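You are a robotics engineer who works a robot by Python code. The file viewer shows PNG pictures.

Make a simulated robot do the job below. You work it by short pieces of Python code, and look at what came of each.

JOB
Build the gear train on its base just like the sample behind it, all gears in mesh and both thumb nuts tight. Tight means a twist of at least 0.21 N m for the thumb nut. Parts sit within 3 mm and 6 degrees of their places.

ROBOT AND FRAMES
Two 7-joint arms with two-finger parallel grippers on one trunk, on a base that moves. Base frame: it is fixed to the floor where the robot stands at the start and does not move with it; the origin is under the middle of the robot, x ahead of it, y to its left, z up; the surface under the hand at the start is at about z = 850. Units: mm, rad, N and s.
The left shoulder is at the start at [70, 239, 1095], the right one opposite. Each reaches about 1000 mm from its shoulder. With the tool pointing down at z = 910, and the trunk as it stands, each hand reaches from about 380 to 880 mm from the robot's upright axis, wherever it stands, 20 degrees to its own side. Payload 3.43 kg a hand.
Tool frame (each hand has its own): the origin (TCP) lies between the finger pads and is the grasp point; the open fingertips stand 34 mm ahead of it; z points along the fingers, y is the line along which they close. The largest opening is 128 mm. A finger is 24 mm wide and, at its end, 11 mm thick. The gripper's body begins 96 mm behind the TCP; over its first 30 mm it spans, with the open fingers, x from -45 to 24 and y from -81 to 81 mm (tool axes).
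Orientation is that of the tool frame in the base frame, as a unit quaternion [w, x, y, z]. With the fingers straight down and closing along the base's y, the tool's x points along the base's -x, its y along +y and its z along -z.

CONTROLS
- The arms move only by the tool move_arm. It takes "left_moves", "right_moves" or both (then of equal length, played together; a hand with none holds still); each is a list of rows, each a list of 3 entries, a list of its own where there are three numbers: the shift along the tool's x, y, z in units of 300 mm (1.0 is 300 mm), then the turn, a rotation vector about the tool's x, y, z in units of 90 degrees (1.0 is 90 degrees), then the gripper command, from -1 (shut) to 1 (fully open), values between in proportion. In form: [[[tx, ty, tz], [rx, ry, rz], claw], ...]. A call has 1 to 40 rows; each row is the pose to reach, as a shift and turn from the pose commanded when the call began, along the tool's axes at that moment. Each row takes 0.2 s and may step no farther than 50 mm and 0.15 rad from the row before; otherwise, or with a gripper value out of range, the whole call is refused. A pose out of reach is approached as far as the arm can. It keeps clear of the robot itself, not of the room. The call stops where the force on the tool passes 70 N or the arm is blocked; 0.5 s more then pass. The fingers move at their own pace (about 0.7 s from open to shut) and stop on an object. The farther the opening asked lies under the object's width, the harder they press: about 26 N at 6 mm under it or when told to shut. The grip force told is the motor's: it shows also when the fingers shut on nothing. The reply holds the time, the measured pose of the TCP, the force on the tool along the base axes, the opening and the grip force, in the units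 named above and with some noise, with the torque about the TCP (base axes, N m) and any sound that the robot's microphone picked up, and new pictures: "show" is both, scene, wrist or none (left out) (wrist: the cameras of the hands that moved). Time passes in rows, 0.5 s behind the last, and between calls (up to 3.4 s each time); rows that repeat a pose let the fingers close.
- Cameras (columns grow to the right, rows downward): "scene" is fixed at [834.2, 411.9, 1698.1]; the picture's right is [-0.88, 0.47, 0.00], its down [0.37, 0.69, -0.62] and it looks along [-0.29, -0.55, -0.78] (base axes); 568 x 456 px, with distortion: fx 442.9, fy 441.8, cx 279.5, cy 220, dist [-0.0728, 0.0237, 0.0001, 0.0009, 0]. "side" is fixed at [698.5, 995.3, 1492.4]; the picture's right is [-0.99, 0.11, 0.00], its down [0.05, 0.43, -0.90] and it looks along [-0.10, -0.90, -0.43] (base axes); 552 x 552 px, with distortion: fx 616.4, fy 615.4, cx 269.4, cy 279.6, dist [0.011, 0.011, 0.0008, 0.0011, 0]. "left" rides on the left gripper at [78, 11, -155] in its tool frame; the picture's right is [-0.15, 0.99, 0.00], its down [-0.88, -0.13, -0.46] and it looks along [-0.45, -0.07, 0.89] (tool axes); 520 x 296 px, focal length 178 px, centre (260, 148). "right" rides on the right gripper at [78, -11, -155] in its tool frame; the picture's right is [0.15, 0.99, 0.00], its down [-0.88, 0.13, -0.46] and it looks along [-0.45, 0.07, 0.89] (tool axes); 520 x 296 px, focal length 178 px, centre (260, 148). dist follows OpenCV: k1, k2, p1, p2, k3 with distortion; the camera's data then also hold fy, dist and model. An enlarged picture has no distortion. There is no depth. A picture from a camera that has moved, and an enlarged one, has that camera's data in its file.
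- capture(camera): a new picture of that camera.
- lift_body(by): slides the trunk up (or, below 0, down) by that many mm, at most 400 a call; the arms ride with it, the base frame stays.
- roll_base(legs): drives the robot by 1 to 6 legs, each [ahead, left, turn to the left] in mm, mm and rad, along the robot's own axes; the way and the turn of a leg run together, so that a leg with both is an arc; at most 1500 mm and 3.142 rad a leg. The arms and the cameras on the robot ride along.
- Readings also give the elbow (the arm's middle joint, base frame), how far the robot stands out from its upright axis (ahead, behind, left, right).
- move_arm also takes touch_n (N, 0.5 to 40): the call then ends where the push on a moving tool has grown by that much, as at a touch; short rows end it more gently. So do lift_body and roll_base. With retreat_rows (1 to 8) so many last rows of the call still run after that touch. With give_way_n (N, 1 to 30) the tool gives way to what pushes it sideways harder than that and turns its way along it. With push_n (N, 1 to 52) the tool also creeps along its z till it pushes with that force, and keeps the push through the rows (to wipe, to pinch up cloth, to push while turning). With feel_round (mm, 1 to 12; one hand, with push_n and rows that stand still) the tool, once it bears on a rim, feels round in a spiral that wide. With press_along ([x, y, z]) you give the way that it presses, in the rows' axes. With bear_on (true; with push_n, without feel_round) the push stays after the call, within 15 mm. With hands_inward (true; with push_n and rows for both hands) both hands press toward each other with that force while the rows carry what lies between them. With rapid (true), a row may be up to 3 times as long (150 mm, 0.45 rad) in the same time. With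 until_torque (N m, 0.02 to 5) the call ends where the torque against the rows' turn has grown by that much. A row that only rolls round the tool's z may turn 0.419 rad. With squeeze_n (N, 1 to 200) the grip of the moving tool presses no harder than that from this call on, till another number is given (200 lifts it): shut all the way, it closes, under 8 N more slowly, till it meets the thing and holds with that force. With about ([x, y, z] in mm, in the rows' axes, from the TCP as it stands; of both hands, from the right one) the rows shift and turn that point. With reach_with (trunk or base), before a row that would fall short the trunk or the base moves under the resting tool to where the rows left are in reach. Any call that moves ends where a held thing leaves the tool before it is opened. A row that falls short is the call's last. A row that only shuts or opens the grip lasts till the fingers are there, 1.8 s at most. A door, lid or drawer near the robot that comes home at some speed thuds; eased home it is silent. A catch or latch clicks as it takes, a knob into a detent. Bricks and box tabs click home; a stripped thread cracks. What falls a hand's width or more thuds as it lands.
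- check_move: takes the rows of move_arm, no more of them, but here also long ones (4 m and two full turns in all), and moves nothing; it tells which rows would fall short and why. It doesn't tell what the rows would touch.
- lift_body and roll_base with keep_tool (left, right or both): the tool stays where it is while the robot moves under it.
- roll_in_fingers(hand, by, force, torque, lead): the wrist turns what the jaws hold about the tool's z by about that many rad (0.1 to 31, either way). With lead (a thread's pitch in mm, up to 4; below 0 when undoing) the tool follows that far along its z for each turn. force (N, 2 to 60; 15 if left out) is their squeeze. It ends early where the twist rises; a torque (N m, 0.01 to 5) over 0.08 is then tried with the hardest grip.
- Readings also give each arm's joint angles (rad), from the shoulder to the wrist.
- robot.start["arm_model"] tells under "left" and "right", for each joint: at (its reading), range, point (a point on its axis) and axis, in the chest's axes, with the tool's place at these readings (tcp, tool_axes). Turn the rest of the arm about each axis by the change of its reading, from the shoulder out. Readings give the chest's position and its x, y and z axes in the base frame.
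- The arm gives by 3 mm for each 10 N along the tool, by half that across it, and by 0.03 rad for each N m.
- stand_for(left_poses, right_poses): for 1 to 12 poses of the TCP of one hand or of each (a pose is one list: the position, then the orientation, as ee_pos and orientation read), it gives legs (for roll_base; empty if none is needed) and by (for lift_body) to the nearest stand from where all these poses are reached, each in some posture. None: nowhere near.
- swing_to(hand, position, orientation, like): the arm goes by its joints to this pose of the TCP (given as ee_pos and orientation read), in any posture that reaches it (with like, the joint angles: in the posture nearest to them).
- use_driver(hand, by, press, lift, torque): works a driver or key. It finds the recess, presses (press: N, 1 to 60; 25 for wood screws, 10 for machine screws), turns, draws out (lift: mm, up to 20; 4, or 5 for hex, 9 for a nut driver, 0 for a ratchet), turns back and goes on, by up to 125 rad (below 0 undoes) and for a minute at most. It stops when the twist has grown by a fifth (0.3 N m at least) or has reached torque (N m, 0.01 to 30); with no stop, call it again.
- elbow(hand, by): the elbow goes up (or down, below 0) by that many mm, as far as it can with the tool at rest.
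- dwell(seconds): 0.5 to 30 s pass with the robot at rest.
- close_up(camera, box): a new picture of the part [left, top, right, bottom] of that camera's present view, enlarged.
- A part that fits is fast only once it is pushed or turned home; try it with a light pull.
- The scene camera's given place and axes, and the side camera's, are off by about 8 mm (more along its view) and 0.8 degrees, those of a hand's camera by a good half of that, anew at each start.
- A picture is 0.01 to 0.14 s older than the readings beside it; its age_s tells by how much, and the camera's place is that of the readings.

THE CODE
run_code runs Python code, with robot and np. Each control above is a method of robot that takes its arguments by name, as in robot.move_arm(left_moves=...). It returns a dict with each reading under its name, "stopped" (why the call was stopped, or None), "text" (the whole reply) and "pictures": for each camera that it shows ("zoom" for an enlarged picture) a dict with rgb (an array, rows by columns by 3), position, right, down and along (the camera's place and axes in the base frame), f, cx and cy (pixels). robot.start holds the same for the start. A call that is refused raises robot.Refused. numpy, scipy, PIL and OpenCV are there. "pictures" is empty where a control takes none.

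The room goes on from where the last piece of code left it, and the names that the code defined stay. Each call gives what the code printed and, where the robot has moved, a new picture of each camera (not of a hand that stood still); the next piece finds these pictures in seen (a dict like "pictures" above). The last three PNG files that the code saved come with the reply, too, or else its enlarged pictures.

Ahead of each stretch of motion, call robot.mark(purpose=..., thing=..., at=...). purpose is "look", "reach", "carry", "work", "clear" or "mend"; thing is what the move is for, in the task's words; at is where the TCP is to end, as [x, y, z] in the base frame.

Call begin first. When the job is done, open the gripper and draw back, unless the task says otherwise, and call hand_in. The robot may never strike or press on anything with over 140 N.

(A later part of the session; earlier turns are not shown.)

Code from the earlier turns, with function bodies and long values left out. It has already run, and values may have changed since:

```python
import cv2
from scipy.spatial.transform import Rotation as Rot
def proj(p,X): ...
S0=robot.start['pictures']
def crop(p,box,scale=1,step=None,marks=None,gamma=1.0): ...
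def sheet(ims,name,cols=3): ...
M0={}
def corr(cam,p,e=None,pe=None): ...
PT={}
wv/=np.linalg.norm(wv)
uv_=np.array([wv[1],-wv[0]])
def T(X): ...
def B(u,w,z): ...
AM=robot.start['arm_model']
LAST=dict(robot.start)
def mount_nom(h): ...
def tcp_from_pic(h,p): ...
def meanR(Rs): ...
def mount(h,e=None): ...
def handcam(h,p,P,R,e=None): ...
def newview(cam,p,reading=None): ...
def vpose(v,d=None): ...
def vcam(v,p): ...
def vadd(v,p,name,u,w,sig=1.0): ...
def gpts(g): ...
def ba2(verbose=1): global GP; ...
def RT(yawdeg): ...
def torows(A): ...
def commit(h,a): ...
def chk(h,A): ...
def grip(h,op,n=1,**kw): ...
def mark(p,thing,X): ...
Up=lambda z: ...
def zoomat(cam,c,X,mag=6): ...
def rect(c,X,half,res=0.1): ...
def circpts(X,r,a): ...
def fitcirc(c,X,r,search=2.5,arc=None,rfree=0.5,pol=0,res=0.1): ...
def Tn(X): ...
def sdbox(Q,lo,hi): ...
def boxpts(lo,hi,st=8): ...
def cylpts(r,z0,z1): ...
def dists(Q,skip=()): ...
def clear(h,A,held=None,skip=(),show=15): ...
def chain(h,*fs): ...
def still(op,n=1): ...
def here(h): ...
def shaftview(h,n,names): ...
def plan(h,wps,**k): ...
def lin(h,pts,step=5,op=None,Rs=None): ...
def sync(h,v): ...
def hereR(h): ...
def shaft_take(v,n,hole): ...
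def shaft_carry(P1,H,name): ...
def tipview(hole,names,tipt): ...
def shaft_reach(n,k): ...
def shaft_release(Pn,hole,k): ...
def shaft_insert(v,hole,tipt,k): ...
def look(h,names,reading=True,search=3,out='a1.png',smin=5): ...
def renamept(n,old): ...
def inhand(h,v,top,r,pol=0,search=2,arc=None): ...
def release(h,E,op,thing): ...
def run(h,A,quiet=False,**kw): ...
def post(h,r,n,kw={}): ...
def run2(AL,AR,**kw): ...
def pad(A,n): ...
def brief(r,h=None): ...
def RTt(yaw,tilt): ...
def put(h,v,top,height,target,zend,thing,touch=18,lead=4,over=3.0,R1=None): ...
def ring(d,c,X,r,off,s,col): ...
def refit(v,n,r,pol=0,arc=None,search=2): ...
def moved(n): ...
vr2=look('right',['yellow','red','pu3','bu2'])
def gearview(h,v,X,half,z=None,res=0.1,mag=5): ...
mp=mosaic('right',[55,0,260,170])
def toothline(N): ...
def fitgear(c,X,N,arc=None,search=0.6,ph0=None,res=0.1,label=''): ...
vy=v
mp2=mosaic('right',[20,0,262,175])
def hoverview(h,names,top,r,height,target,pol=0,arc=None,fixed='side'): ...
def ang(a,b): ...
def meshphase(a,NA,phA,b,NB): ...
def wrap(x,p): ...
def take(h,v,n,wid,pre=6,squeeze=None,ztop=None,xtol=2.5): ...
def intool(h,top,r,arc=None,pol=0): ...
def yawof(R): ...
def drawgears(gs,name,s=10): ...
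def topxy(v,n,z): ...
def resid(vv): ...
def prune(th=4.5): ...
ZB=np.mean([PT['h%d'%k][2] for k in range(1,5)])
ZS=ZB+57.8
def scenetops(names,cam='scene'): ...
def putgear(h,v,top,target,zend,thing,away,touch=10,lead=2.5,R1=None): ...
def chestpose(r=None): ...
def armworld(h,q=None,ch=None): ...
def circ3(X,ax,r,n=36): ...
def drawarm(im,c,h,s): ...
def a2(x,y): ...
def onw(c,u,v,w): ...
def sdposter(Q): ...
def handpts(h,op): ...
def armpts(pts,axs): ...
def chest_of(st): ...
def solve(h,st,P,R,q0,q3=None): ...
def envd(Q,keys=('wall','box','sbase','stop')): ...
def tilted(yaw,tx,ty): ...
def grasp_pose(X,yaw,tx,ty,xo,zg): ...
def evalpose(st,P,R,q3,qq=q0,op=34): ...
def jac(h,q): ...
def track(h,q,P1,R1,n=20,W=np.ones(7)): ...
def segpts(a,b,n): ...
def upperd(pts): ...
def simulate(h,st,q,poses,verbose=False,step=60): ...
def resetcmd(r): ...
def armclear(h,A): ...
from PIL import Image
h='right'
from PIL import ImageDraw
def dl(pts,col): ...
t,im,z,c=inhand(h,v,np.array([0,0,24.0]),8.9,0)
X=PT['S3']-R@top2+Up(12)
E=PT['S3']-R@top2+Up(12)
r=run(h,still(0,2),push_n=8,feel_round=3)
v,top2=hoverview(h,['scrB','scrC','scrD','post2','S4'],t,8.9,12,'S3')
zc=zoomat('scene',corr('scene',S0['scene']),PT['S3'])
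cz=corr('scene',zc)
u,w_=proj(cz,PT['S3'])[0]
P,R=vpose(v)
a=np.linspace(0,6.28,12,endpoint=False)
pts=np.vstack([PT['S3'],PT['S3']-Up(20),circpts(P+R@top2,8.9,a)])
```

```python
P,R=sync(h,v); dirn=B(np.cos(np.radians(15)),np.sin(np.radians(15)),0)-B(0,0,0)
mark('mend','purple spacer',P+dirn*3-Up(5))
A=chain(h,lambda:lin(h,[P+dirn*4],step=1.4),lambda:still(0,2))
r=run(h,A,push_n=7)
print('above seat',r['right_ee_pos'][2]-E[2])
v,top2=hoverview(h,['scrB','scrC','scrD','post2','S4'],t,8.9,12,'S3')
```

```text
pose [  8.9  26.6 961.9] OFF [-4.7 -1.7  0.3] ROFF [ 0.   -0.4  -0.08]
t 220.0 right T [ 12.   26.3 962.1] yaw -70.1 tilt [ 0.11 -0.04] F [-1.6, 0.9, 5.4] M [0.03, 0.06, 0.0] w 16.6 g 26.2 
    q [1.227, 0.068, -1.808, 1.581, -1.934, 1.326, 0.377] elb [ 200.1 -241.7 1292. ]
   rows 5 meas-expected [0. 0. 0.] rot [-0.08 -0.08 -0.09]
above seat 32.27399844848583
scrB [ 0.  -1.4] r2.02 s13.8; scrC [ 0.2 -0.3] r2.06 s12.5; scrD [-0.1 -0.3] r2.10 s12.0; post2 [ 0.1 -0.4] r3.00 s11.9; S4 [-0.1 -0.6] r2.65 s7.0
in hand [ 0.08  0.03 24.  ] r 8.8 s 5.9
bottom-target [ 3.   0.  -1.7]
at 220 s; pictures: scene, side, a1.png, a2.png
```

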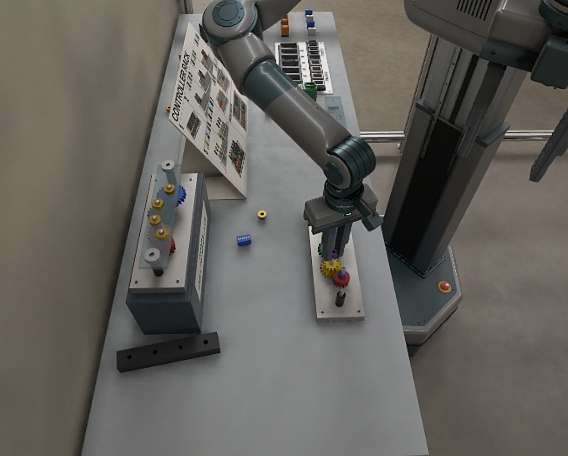

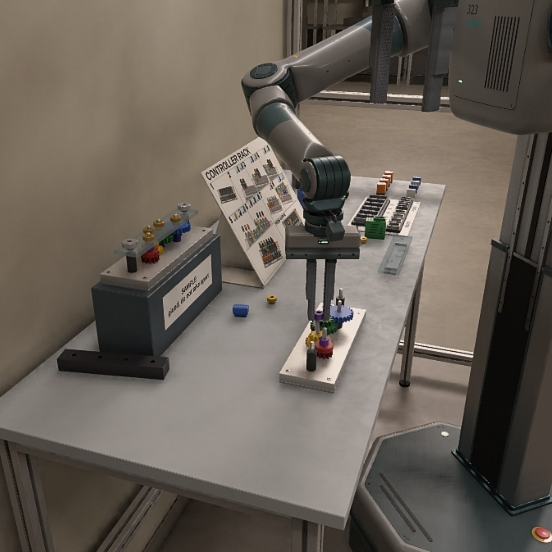

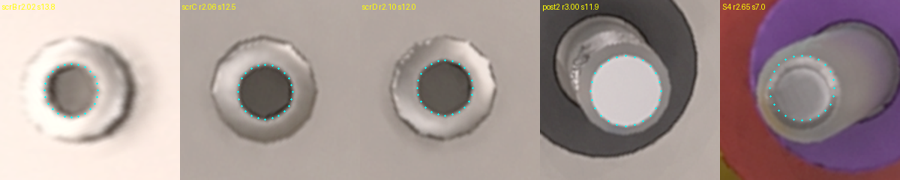

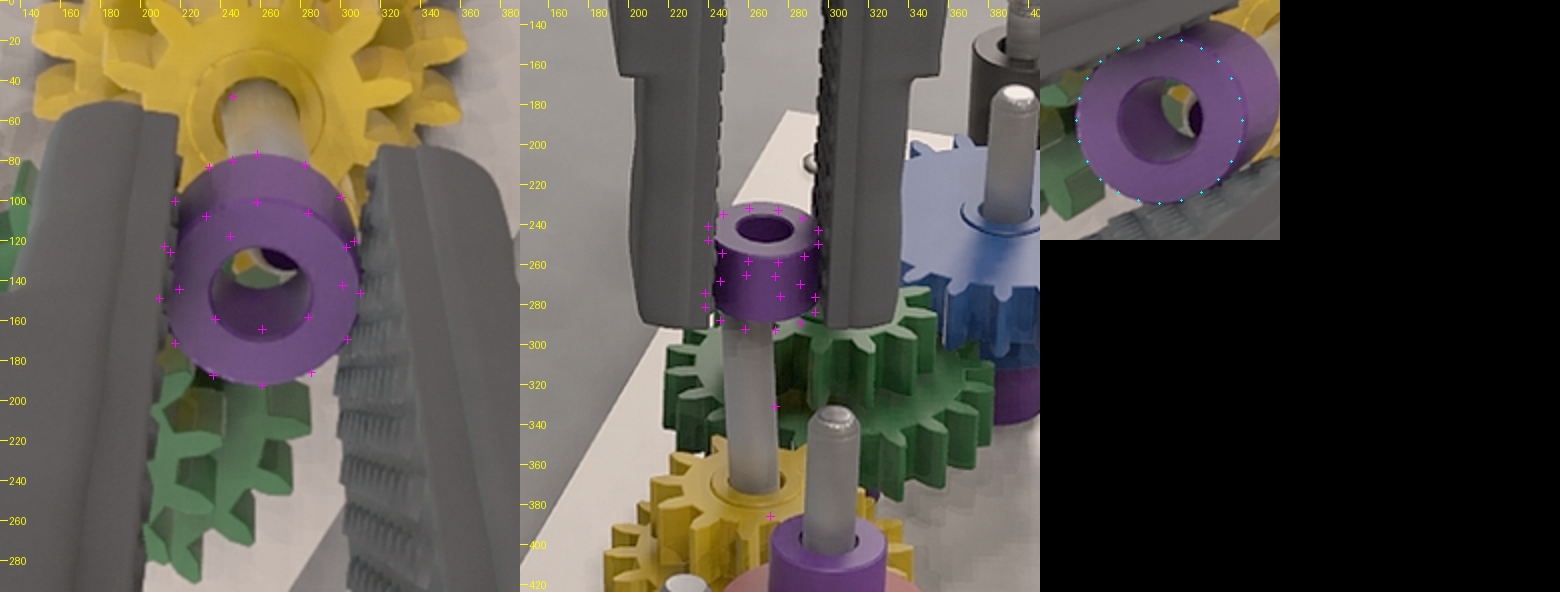

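```python
P,R=sync(h,v); print(T(P))
Q1=B(6.3,26.0,P[2]); Q2=B(6.3,26.0,P[2]+5); Q3=B(8.7,26.6,P[2]+5)
mark('mend','purple spacer',Q3)
r=run(h,lin(h,[Q1,Q2,Q3],step=[2,3,3]))
v,top2=hoverview(h,['scrB','scrC','scrD','post2','S4'],t,8.9,12,'S3')
def sceneat(X,pts,half=100,k=4,out='a3.png'):
    zc=zoomat('scene',corr('scene',S0['scene']),X); cz=corr('scene',zc); u,w_=proj(cz,X)[0]
    crop(zc,[u-half,w_-half,u+half,w_+half],k,20,marks=proj(cz,pts),gamma=0.7).save(out)
P,R=vpose(v); sceneat(PT['S3'],np.vstack([PT['S3'],PT['S3']-Up(20),PT['S3']-Up(33),circpts(P+R@top2,8.9,a)]))
```

```text
pose [ 11.7  26.5 961.9] OFF [-4.9 -1.4  0. ] ROFF [-0.01 -0.16 -0.15]
[ 11.7  26.5 961.9]
t 221.6 right T [ 10.6  26.9 965.6] yaw -70.3 tilt [ 0.21 -0.09] F [0.6, 0.4, 0.6] M [0.0, 0.02, 0.0] w 16.6 g 26.3 
    q [1.23, 0.066, -1.806, 1.588, -1.93, 1.335, 0.384] elb [ 199.8 -240.6 1291.1]
   rows 6 meas-expected [ 1.8 -0.5 -1.3] rot [-0.17 -0.15 -0.25]
scrB [-0.5 -0.9] r2.02 s13.4; scrC [0. 0.] r2.06 s12.3; scrD [-0.3  0.1] r2.10 s12.4; post2 [-0.1 -0.1] r3.00 s12.3; S4 [-0.3 -0.2] r2.57 s7.6
in hand [ 0.13  0.   24.  ] r 8.84 s 5.5
bottom-target [ 1.5 -0.2  1.1]
at 222 s; pictures: scene, side, a1.png, a2.png, a3.png
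```

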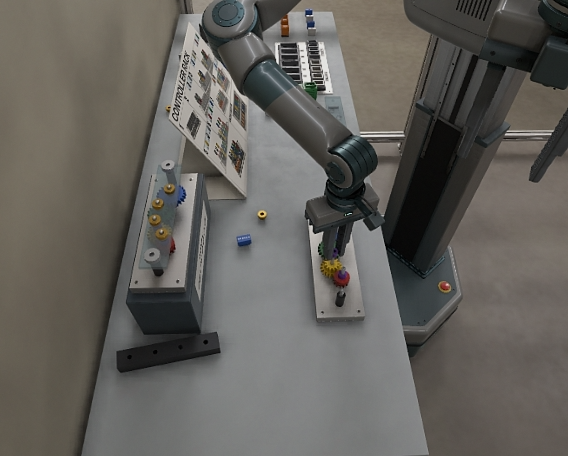

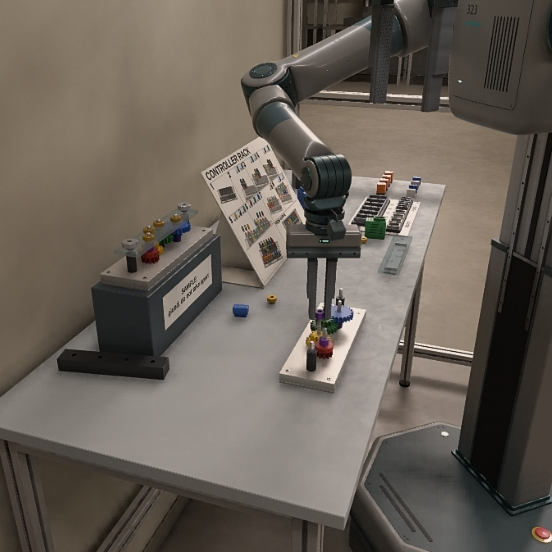

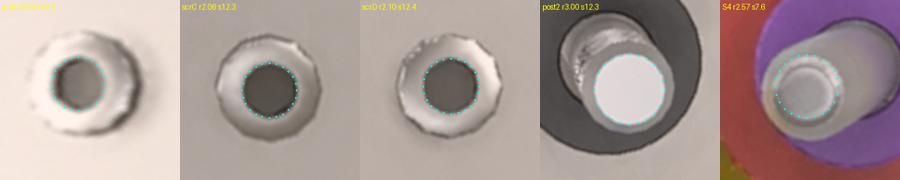

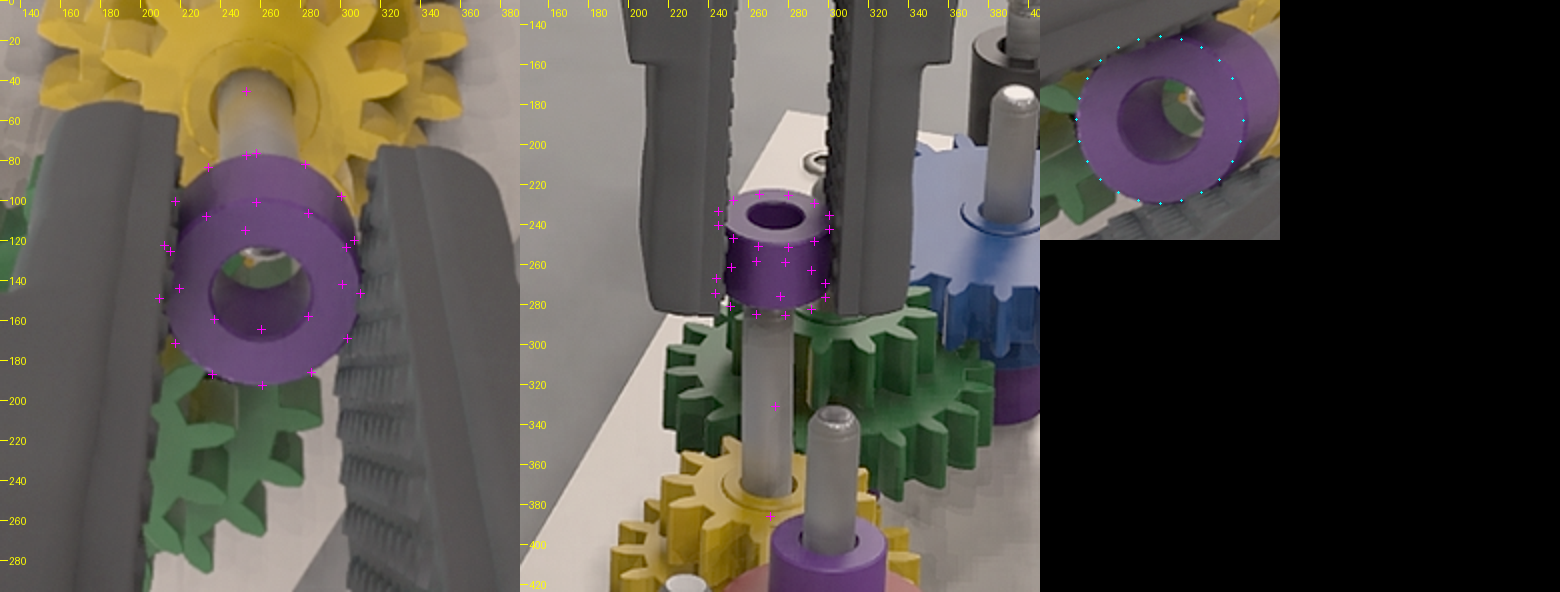

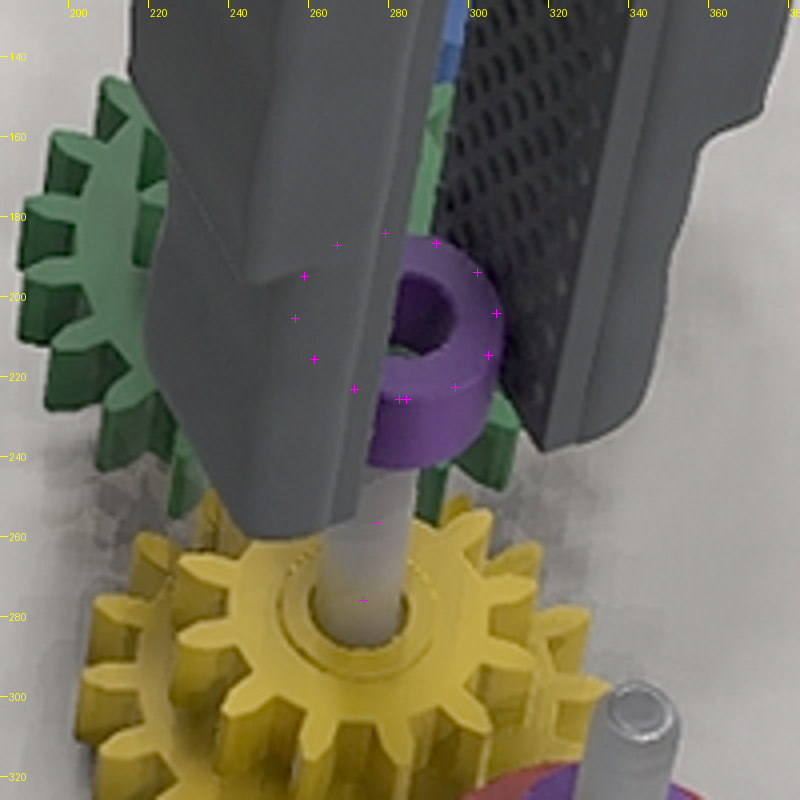

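```python
P,R=sync(h,v)
X=P+(B(0.5,0,0)-B(0,0,0)); E=B(9.2,26.8,ZB+24+12+top2[2])
mark('carry','purple spacer',E)
r=run(h,lin(h,[X-Up(7),E-Up(2)],step=[2.5,5]),touch_n=12)
print('above seat',r['right_ee_pos'][2]-E[2])
zs=zoomat('side',corr('side',S0['side']),PT['S3']); Image.fromarray(zs['rgb']).save('a1.png')
```

```text
pose [ 10.2  26.3 964.7] OFF [-3.6 -2.3 -2.2] ROFF [-0.14 -0.16 -0.21]
t 223.7 right T [  9.5  26.5 927.2] yaw -70.1 tilt [0.09 0.21] F [0.0, -0.4, 2.7] M [0.02, 0.0, -0.02] w 16.6 g 26.5 
    q [1.178, 0.056, -1.834, 1.525, -1.976, 1.285, 0.361] elb [ 191.6 -241.2 1270.1]
   rows 9 meas-expected [ 0.2 -0.4 -0.6] rot [ 0.15 -0.17 -0.09]
above seat -2.6274837630784305
at 224 s; pictures: scene, right, side, a1.png
```

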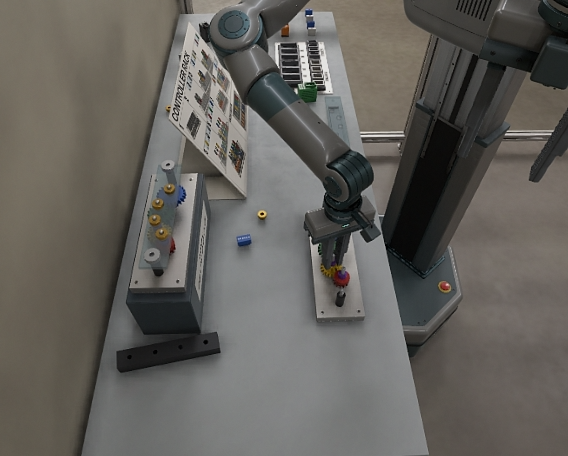

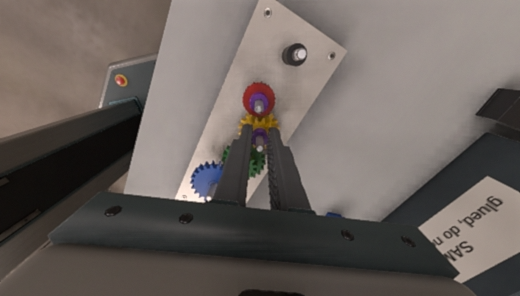

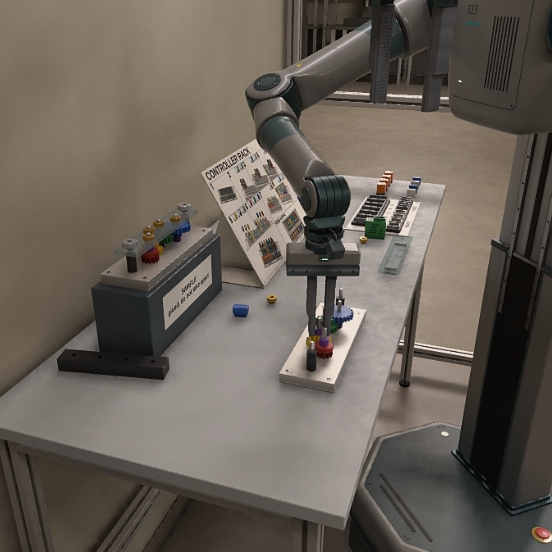

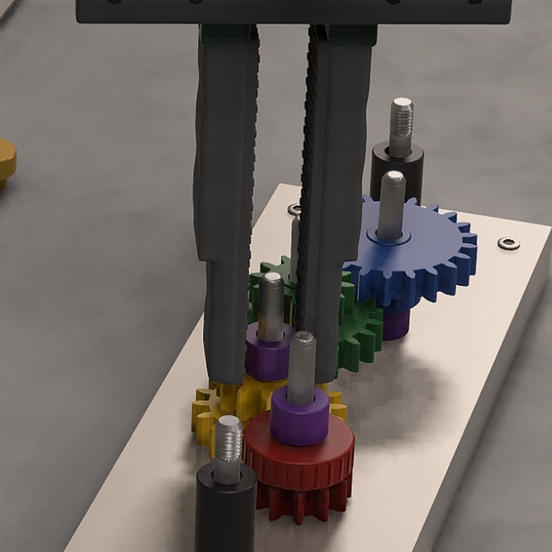

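```python
def topview(c,u0,u1,w0,w1,z,res=0.25,gamma=0.8,grid=20,marks=None):
    us=np.arange(u1,u0,-res); ws=np.arange(w1,w0,-res); Wg,Ug=np.meshgrid(ws,us)
    O=B(0,0,z); P=O[None,:]+np.c_[Ug.ravel()[:,None]*uv_+Wg.ravel()[:,None]*wv,np.zeros(Ug.size)]
    uv=proj(c,P)-0.5; im=cv2.remap(c['rgb'],uv[:,0].reshape(Ug.shape).astype(np.float32),uv[:,1].reshape(Ug.shape).astype(np.float32),cv2.INTER_CUBIC)
    f=im.astype(float); lo,hi=np.percentile(f,[1,99.5]); im=Image.fromarray((255*np.clip((f-lo)/(hi-lo),0,1)**gamma).astype(np.uint8)); d=ImageDraw.Draw(im)
    for w_ in range(int(np.ceil(w0/grid))*grid,int(w1),grid): x=(w1-w_)/res; d.line([(x,0),(x,6)],fill=(255,255,0)); d.text((x+2,6),str(w_),fill=(255,255,0))
    for u_ in range(int(np.ceil(u0/grid))*grid,int(u1),grid): y=(u1-u_)/res; d.line([(0,y),(6,y)],fill=(255,255,0)); d.text((8,y-5),str(u_),fill=(255,255,0))
    if marks is not None:
        for m in np.atleast_2d(marks): x,y=(w1-m[1])/res,(u1-m[0])/res; d.line([(x-4,y),(x+4,y)],fill=(255,0,255)); d.line([(x,y-4),(x,y+4)],fill=(255,0,255))
    return im
def vstack(ims,out):
    W_=max(i.size[0] for i in ims); S=Image.new('RGB',(W_,sum(i.size[1] for i in ims))); y=0
    for i in ims: S.paste(i,(0,y)); y+=i.size[1]
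    S.save(out)
Xp=B(-65,-440,875)
cs=corr('scene',S0['scene']); u,w_=proj(cs,Xp)[0]; print(u,w_)
zsc=corr('scene',zoomat('scene',cs,Xp)); zsd=corr('side',zoomat('side',corr('side',S0['side']),Xp))
c1=vcam(vr2,mp); c2=vcam(vy,mp2)
print(T(c1['position']),T(c2['position']))
vstack([topview(c,-120,-10,-600,-280,875) for c in (c1,c2,corr('scene',M0['scene']))],'a1.png')
sheet([Image.fromarray(zsc['rgb']),Image.fromarray(zsd['rgb'])],'a2.png',2)
```

```text
340.1222387536315 129.89159561428147
[  -3.1 -364.3 1081.6] [  -7. -370. 1047.]
at 224 s; pictures: a1.png, a2.png
```

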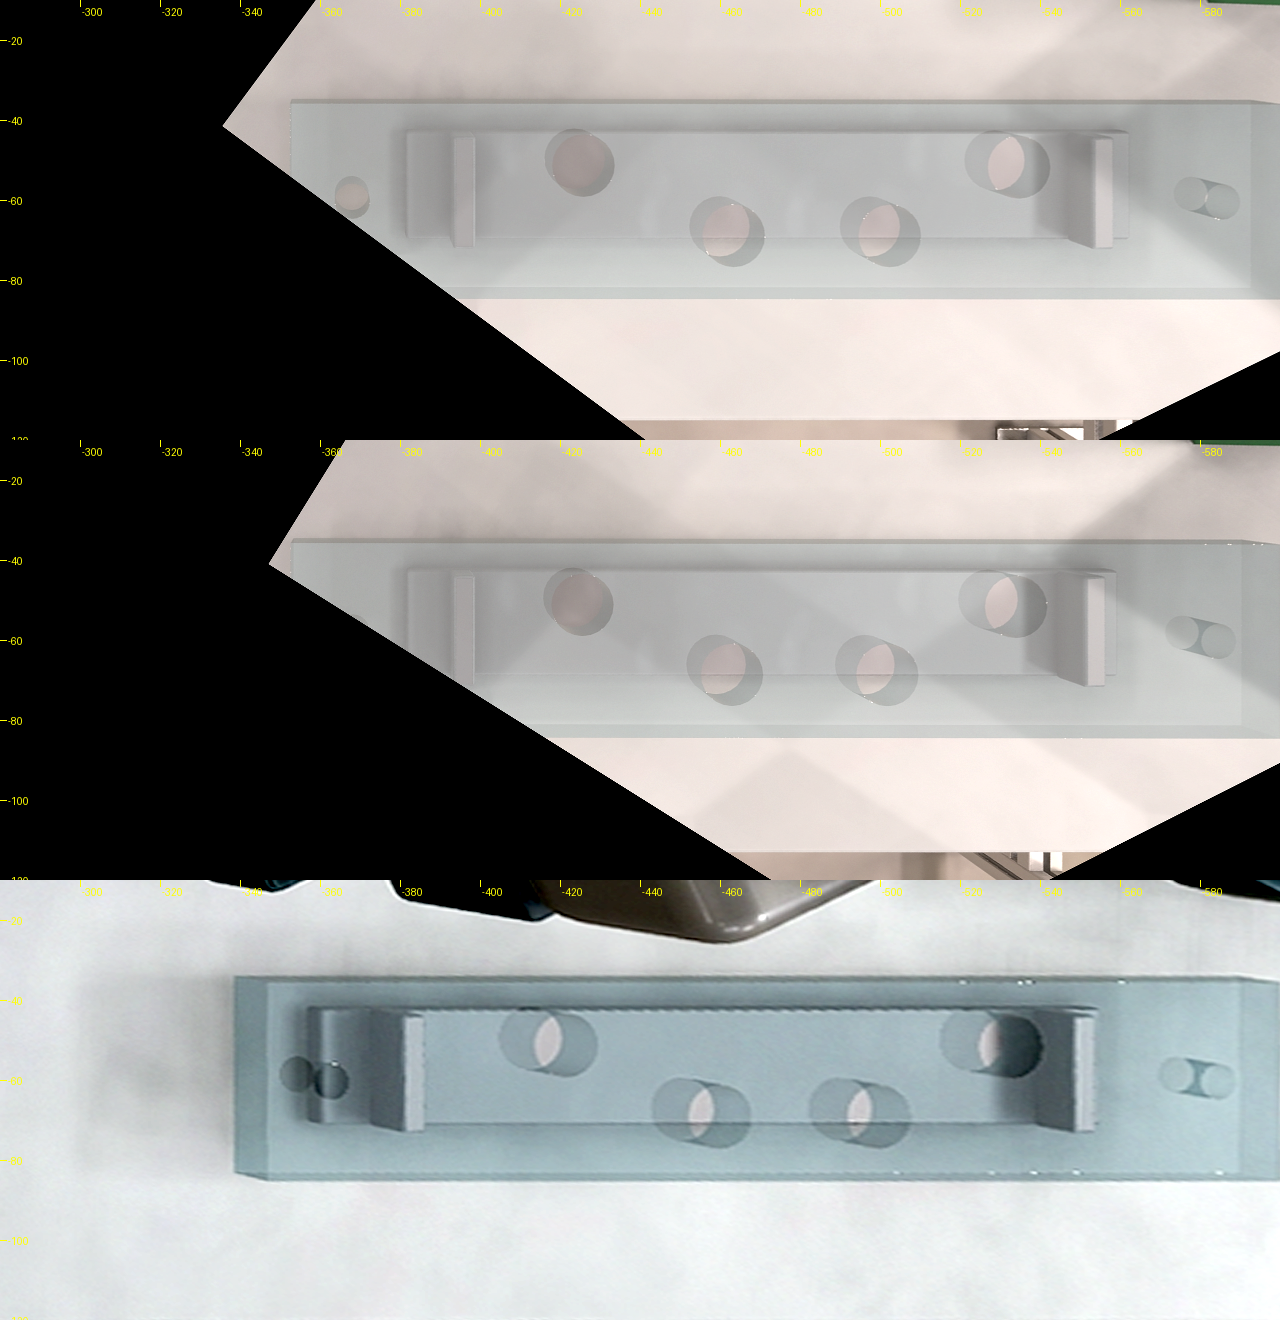

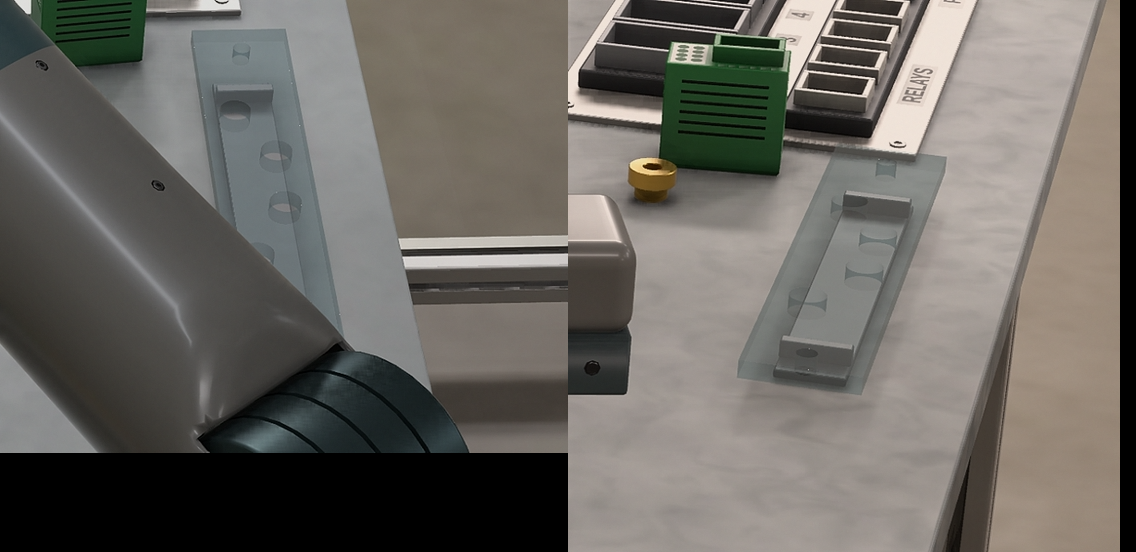

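```python
print(np.round(AM['right']['range'],2).tolist())
def quat(R): q=Rot.from_matrix(R).as_quat(); return [q[3],q[0],q[1],q[2]]
def pose7(P,R): return list(map(float,P))+list(map(float,quat(R)))
Pk=B(-61,-489.5,860+34); Pa=B(0.2,10.9,ZB+34+34)
print(robot.stand_for(right_poses=[pose7(Pk,RT(90)),pose7(Pk+Up(100),RT(90)),pose7(Pa,RT(-90))])['text'])
print(robot.stand_for(left_poses=[pose7(Pk,RT(90)),pose7(Pk+Up(100),RT(90)),pose7(Pa,RT(-90))])['text'])
C,Rc=chestpose(); print(T(C))
for hh in ('right','left'):
    Pw,Rw,pts,axs=armworld(hh); print(hh,Tn(pts).round(0).tolist())
```

```text
[[-1.15, 2.97], [-0.4, 2.57], [-2.57, 2.57], [0.03, 2.51], [-2.86, 2.86], [-2.01, 2.01], [-3.0, 3.0]]
legs: [[0.0, 225.0, 0.0]]
by: 0.0
legs: [[-75.0, -75.0, 0.0]]
by: 0.0
[-312.3 -356.  1441.9]
right [[-157.0, -440.0, 1443.0], [-109.0, -498.0, 1443.0], [-13.0, -428.0, 1394.0], [189.0, -240.0, 1271.0], [147.0, -145.0, 1228.0], [5.0, 23.0, 1164.0], [6.0, 23.0, 1109.0]]
left [[-367.0, -189.0, 1442.0], [-416.0, -130.0, 1442.0], [-433.0, -6.0, 1467.0], [-444.0, 288.0, 1535.0], [-338.0, 274.0, 1570.0], [-134.0, 182.0, 1621.0], [-134.0, 183.0, 1566.0]]
at 224 s; pictures: scene, side
```

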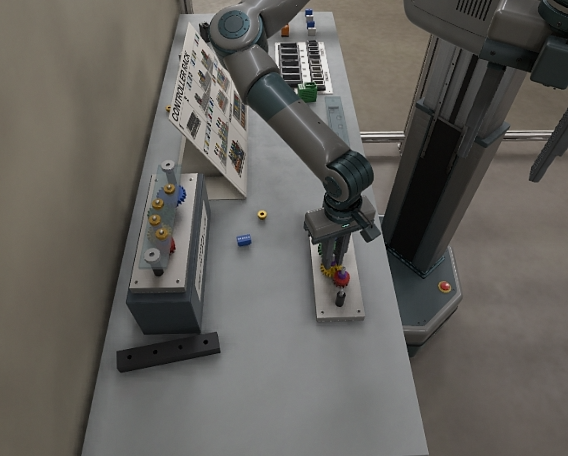

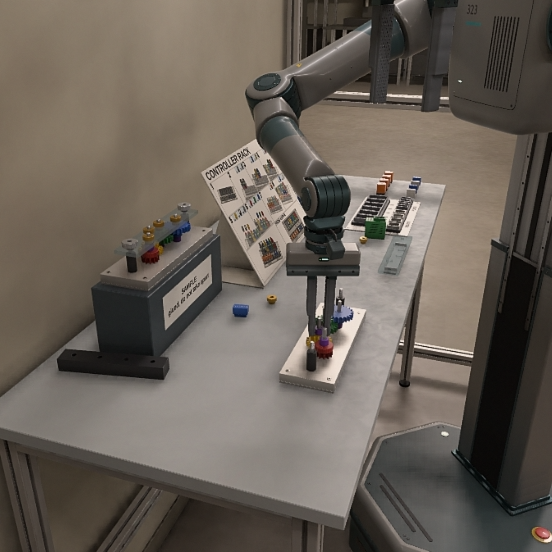

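```python
q_now=np.array(LAST['right_joint angles'])
def seq(y0,y1):
    ym=(y0+y1)/2
    return [('mid',B(-40,-250,1020),RT((y0-70)/2)),('above',Pk+Up(70),RT(y0)),('grasp',Pk,RT(y0)),('lift',Pk+Up(90),RT(y0)),('turn',B(-20,-240,1010),RT(ym)),('hover',Pa+Up(40),RT(y1)),('place',Pa,RT(y1)),
     ('bu1',B(162,-140,890),RT(-45)),('asm',B(-9,-52,945),RT(-45)),('bu2',B(40,-561,890),RT(-90)),('nut2',B(119,-614,890),RT(-90))]
def evalstand(st,y0,y1,verbose=False):
    # the hand rides along with the base, 90 mm higher
    C0,Rc0=chestpose(); q=track('right',q_now,Rc0.T@(here('right')+Up(90)-C0),Rc0.T@hereR('right'),n=6)
    out,q=simulate('right',st,q,seq(y0,y1),verbose=verbose)
    return max(o[1] for o in out),min(o[4] for o in out),[o[0] for o in out if o[1]>1 or o[4]<0.15]
for st in [(-427,-452,40,1443),(-465,-485,40,1443),(-456,-184,40,1443),(-430,-300,20,1443),(-430,-200,10,1443),(-430,-200,0,1443),(-450,-300,30,1443),(-450,-356,40,1443),(-480,-356,40,1443),(-392,-100,0,1443)]:
    print(st,[ (np.round(e,1),np.round(j,2),l) for e,j,l in (evalstand(st,90,-90),evalstand(st,-90,90))])
```

```text
(-427, -452, 40, 1443) [(np.float64(29.4), np.float64(0.0), ['above', 'grasp', 'lift', 'turn']), (np.float64(26.2), np.float64(0.0), ['above', 'lift', 'turn', 'nut2'])]
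(-465, -485, 40, 1443) [(np.float64(0.0), np.float64(0.04), ['above', 'grasp', 'lift', 'turn']), (np.float64(0.0), np.float64(0.0), ['above', 'lift', 'turn', 'hover', 'place'])]
(-456, -184, 40, 1443) [(np.float64(31.6), np.float64(0.0), ['mid', 'above', 'grasp', 'lift', 'turn', 'hover']), (np.float64(29.9), np.float64(0.0), ['mid', 'above', 'grasp', 'lift', 'turn', 'hover'])]
(-430, -300, 20, 1443) [(np.float64(38.2), np.float64(0.0), ['above', 'grasp', 'lift', 'turn']), (np.float64(4.6), np.float64(0.0), ['above', 'lift', 'turn', 'bu2', 'nut2'])]
(-430, -200, 10, 1443) [(np.float64(35.2), np.float64(0.0), ['above', 'grasp', 'lift', 'turn']), (np.float64(0.0), np.float64(0.1), ['above', 'lift', 'turn', 'bu2', 'nut2'])]
(-430, -200, 0, 1443) [(np.float64(34.8), np.float64(0.0), ['above', 'grasp', 'lift']), (np.float64(0.0), np.float64(0.07), ['hover', 'place'])]
(-450, -300, 30, 1443) [(np.float64(24.7), np.float64(0.0), ['above', 'grasp', 'lift', 'turn']), (np.float64(7.7), np.float64(0.0), ['above', 'lift', 'turn', 'nut2'])]
(-450, -356, 40, 1443) [(np.float64(36.3), np.float64(0.0), ['above', 'grasp', 'lift', 'turn']), (np.float64(34.2), np.float64(0.0), ['above', 'grasp', 'lift', 'turn'])]
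(-480, -356, 40, 1443) [(np.float64(17.0), np.float64(0.0), ['above', 'grasp', 'lift', 'turn']), (np.float64(5.5), np.float64(0.0), ['above', 'lift', 'turn'])]
(-392, -100, 0, 1443) [(np.float64(104.9), np.float64(0.0), ['mid', 'above', 'grasp', 'lift', 'turn']), (np.float64(0.0), np.float64(0.1), ['mid', 'above', 'turn'])]
at 224 s; pictures: none, as the robot has not moved
```

```python
for st,y in [((-430,-200,10,1443),(-90,90)),((-465,-485,40,1443),(90,-90)),((-430,-200,0,1443),(-90,90))]:
    print(st,y); evalstand(st,*y,verbose=True)
```

```text
(-430, -200, 10, 1443) (-90, 90)
   mid err 0 fore 257 upper 259 jm 0.20 [ 1.32  0.55 -1.93  2.31 -2.07  1.37  0.28] [  77. -556. 1339.]
   above err 0 fore 303 upper 307 jm 0.11 [ 1.25  1.21 -2.13  2.36 -2.33  1.1  -0.02] [ -89. -780. 1371.]
   grasp err 0 fore 321 upper 371 jm 0.31 [ 1.12  1.11 -2.16  2.21 -2.44  0.99  0.04] [ -72. -758. 1335.]
   lift err 0 fore 366 upper 415 jm 0.11 [ 1.29  1.23 -2.13  2.4  -2.29  1.14 -0.03] [ -94. -785. 1381.]
   turn err 0 fore 289 upper 292 jm 0.10 [ 1.51  0.45 -2.17  2.24 -2.03  1.13 -1.06] [ 100. -515. 1402.]
   hover err 0 fore 286 upper 287 jm 0.25 [ 1.51 -0.16 -2.17  1.59 -1.65  0.99 -2.75] [  77. -260. 1402.]
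   place err 0 fore 289 upper 289 jm 0.23 [ 1.44 -0.17 -2.21  1.52 -1.69  0.95 -2.76] [  70. -254. 1372.]
   bu1 err 0 fore 121 upper 204 jm 0.36 [ 1.33  0.18 -2.13  1.34 -1.69  0.94 -0.91] [  95. -403. 1328.]
   asm err 0 fore 181 upper 224 jm 0.41 [ 1.39  0.01 -2.12  1.73 -1.87  1.07 -0.33] [  90. -327. 1351.]
   bu2 err 0 fore 231 upper 257 jm 0.14 [ 1.44  1.09 -2.43  1.92 -2.11  0.71 -0.29] [ -46. -752. 1391.]
   nut2 err 0 fore 160 upper 332 jm 0.10 [ 1.5   1.05 -2.46  1.64 -1.73  0.62 -0.7 ] [ -30. -740. 1402.]
(-465, -485, 40, 1443) (90, -90)
   mid err 0 fore 257 upper 247 jm 0.50 [ 1.44  0.47 -1.97  2.02 -1.88  1.22 -0.99] [ 151. -499. 1382.]
   above err 0 fore 248 upper 251 jm 0.07 [ 1.48  0.8  -2.5   2.43 -2.46  1.05 -2.1 ] [ 169. -648. 1390.]
   grasp err 0 fore 219 upper 226 jm 0.08 [ 1.32  0.75 -2.49  2.26 -2.55  0.98 -2.09] [ 160. -636. 1340.]
   lift err 0 fore 263 upper 259 jm 0.04 [ 1.53  0.81 -2.5   2.47 -2.42  1.06 -2.11] [ 171. -652. 1405.]
   turn err 0 fore 249 upper 247 jm 0.14 [ 1.42  0.48 -1.95  1.94 -1.87  1.21 -0.9 ] [ 150. -502. 1375.]
   hover err 0 fore 249 upper 242 jm 0.32 [ 1.27 -0.08 -1.73  0.88 -1.72  1.28  0.13] [  11. -312. 1315.]
   place err 0 fore 289 upper 304 jm 0.28 [ 1.21 -0.12 -1.75  0.76 -1.73  1.23  0.07] [  -9. -306. 1291.]
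   bu1 err 0 fore 121 upper 189 jm 0.43 [ 1.19  0.26 -1.78  0.94 -1.7   1.11 -0.91] [  93. -433. 1280.]
   asm err 0 fore 181 upper 213 jm 0.47 [ 1.25  0.07 -1.81  1.17 -1.77  1.22 -0.48] [  54. -361. 1303.]
   bu2 err 0 fore 199 upper 204 jm 0.39 [ 1.02  1.18 -1.98  2.12 -2.34  0.97  0.36] [ 110. -818. 1334.]
   nut2 err 0 fore 163 upper 269 jm 0.57 [ 1.09  1.29 -2.    1.94 -2.13  0.83  0.03] [  98. -852. 1365.]
(-430, -200, 0, 1443) (-90, 90)
   mid err 0 fore 292 upper 291 jm 0.32 [ 1.33  0.38 -1.91  2.19 -2.    1.37  0.15] [  37. -569. 1338.]
   above err 0 fore 329 upper 330 jm 0.21 [ 1.29  0.99 -2.09  2.28 -2.22  1.14 -0.1 ] [-115. -783. 1358.]
   grasp err 0 fore 321 upper 388 jm 0.38 [ 1.17  0.93 -2.11  2.13 -2.33  1.04 -0.08] [-108. -766. 1320.]
   lift err 0 fore 366 upper 425 jm 0.20 [ 1.33  1.01 -2.08  2.32 -2.19  1.17 -0.1 ] [-118. -788. 1370.]
   turn err 0 fore 319 upper 318 jm 0.20 [ 1.51  0.27 -2.13  2.11 -1.94  1.12 -1.2 ] [  60. -529. 1403.]
   hover err 0 fore 303 upper 310 jm 0.09 [ 1.46 -0.32 -2.12  1.45 -1.62  1.05 -2.91] [  36. -280. 1383.]
   place err 0 fore 289 upper 305 jm 0.07 [ 1.38 -0.33 -2.17  1.37 -1.65  1.02 -2.93] [  28. -275. 1353.]
   bu1 err 0 fore 121 upper 227 jm 0.19 [ 1.3  -0.03 -2.11  1.15 -1.62  0.98 -1.08] [  49. -398. 1314.]
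   asm err 0 fore 181 upper 248 jm 0.23 [ 1.39 -0.17 -2.13  1.6  -1.79  1.06 -0.48] [  49. -338. 1351.]
   bu2 err 0 fore 230 upper 282 jm 0.16 [ 1.46  0.85 -2.41  1.83 -1.99  0.72 -0.37] [ -65. -748. 1387.]
   nut2 err 0 fore 160 upper 341 jm 0.16 [ 1.47  0.81 -2.4   1.53 -1.63  0.67 -0.8 ] [ -52. -736. 1391.]
at 224 s; pictures: none, as the robot has not moved
```

```python
def seq(y0,y1):
    ym=(y0+y1)/2
    return [('mid',B(-80,-300,990),RT((y0-70)/2)),('above',Pk+Up(50),RT(y0)),('grasp',Pk,RT(y0)),('lift',Pk+Up(50),RT(y0)),('turn',B(-20,-240,1000),RT(ym)),('hover',Pa+Up(40),RT(y1)),('place',Pa,RT(y1)),
     ('bu1',B(162,-140,890),RT(-45)),('asm',B(-9,60,945),RT(-45)),('bu2',B(40,-561,890),RT(-90)),('nut2',B(119,-614,890),RT(-90))]
c40,s40=np.cos(np.radians(40)),np.sin(np.radians(40))
for d,l in [(200,0),(220,0),(250,0),(220,50),(250,50),(250,100)]:
    st=(-312-d*c40-l*s40,-356-d*s40+l*c40,40,1443)
    print(d,l,np.round(st),[ (round(float(e),1),round(float(j),2),l_) for e,j,l_ in (evalstand(st,90,-90),evalstand(st,-90,90))])
st=(-312-230*c40-30*s40,-356-230*s40+30*c40,40,1443); evalstand(st,90,-90,True)
```

```text
200 0 [-465. -485.   40. 1443.] [(1476.2, 0.0, ['above', 'grasp', 'lift', 'asm', 'bu2', 'nut2']), (767.7, 0.0, ['above', 'lift', 'hover', 'place', 'asm', 'bu2'])]
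220 0 [-481. -497.   40. 1443.] [(69.3, 0.0, ['above', 'grasp', 'lift', 'asm']), (70.0, 0.0, ['hover', 'place', 'asm', 'nut2'])]
250 0 [-504. -517.   40. 1443.] [(1347.8, 0.0, ['above', 'grasp', 'lift', 'hover', 'place', 'bu1', 'asm', 'bu2', 'nut2']), (1349.4, 0.0, ['hover', 'place', 'bu1', 'asm', 'bu2', 'nut2'])]
220 50 [-513. -459.   40. 1443.] [(14.2, 0.0, ['above', 'grasp', 'lift', 'asm']), (0.0, 0.0, ['hover', 'place', 'asm', 'nut2'])]
250 50 [-536. -478.   40. 1443.] [(1435.3, 0.0, ['above', 'grasp', 'lift', 'asm', 'bu2', 'nut2']), (791.4, 0.0, ['hover', 'place', 'asm', 'bu2'])]
250 100 [-568. -440.   40. 1443.] [(655.7, 0.0, ['above', 'grasp', 'lift', 'asm', 'bu2']), (1279.0, 0.0, ['hover', 'place', 'asm', 'bu2', 'nut2'])]
   mid err 0 fore 275 upper 263 jm 0.41 [ 1.42  0.56 -2.06  2.1  -2.    1.16 -0.95] [ 116. -533. 1372.]
   above err 4 fore 270 upper 263 jm 0.00 [ 1.54  0.82 -2.57  2.31 -2.42  0.91 -2.2 ] [ 128. -654. 1407.]
   grasp err 0 fore 259 upper 262 jm 0.02 [ 1.41  0.79 -2.55  2.2  -2.49  0.86 -2.18] [ 124. -643. 1368.]
   lift err 1 fore 284 upper 283 jm 0.00 [ 1.53  0.83 -2.57  2.31 -2.42  0.91 -2.21] [ 128. -656. 1406.]
   turn err 0 fore 270 upper 268 jm 0.17 [ 1.47  0.5  -2.03  1.86 -1.82  1.12 -1.01] [ 113. -510. 1390.]
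   hover err 0 fore 281 upper 282 jm 0.32 [ 1.31 -0.08 -1.81  0.77 -1.6   1.23  0.02] [ -27. -307. 1327.]
   place err 0 fore 290 upper 332 jm 0.27 [ 1.24 -0.13 -1.82  0.64 -1.61  1.19 -0.06] [ -50. -299. 1300.]
   bu1 err 0 fore 121 upper 220 jm 0.42 [ 1.2   0.22 -1.82  0.75 -1.59  1.09 -1.08] [  44. -415. 1284.]
   asm err 174 fore 165 upper 249 jm 0.00 [ 1.   -0.4  -1.65  0.03 -1.4   1.28 -2.15] [-180. -261. 1237.]
   bu2 err 482 fore 222 upper 221 jm 0.00 [ 0.71  1.22 -1.52  2.02 -2.23  1.05  0.1 ] [  42. -844. 1311.]
   nut2 err 0 fore 163 upper 297 jm 0.69 [ 0.74  1.3  -1.51  1.82 -2.03  0.93 -0.2 ] [  38. -864. 1339.]
at 224 s; pictures: none, as the robot has not moved
```

```python
def seq(y0,y1):
    ym=(y0+y1)/2
    return [('mid',B(-50,-300,990),RT((y0-70)/2)),('above',Pk+Up(45),RT(y0)),('grasp',Pk,RT(y0)),('lift',Pk+Up(45),RT(y0)),('turn',B(0,-220,990),RT(ym)),('hover',Pa+Up(40),RT(y1)),('place',Pa,RT(y1)),
     ('bu1',B(162,-140,890),RT(-20)),('asm',B(-9,60,945),RT(-45)),('bu2',B(40,-561,890),RT(-90)),('asm2',B(9,27,945),RT(-70))]
res=[]
for u_ in (-400,-430,-460,-490):
  for w_ in (-150,-220,-290):
    for hd in (0,10,20):
        st=(u_,w_,hd,1443); o=[evalstand(st,90,-90),evalstand(st,-90,90)]
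        res.append((st,o))
for st,o in res:
    if min(o[0][0],o[1][0])<0.5 and max(o[0][1],o[1][1])>0.1: print(st,[(round(float(e),1),round(float(j),2),l_) for e,j,l_ in o])
```

```text
(-460, -150, 10, 1443) [(63.9, 0.0, ['above', 'grasp', 'lift']), (0.0, 0.12, ['bu2'])]
(-490, -150, 20, 1443) [(45.6, 0.0, ['above', 'grasp', 'lift', 'turn']), (0.0, 0.17, [])]
(-490, -220, 20, 1443) [(27.6, 0.0, ['above', 'grasp', 'lift']), (0.0, 0.11, ['bu2'])]
at 224 s; pictures: none, as the robot has not moved
```

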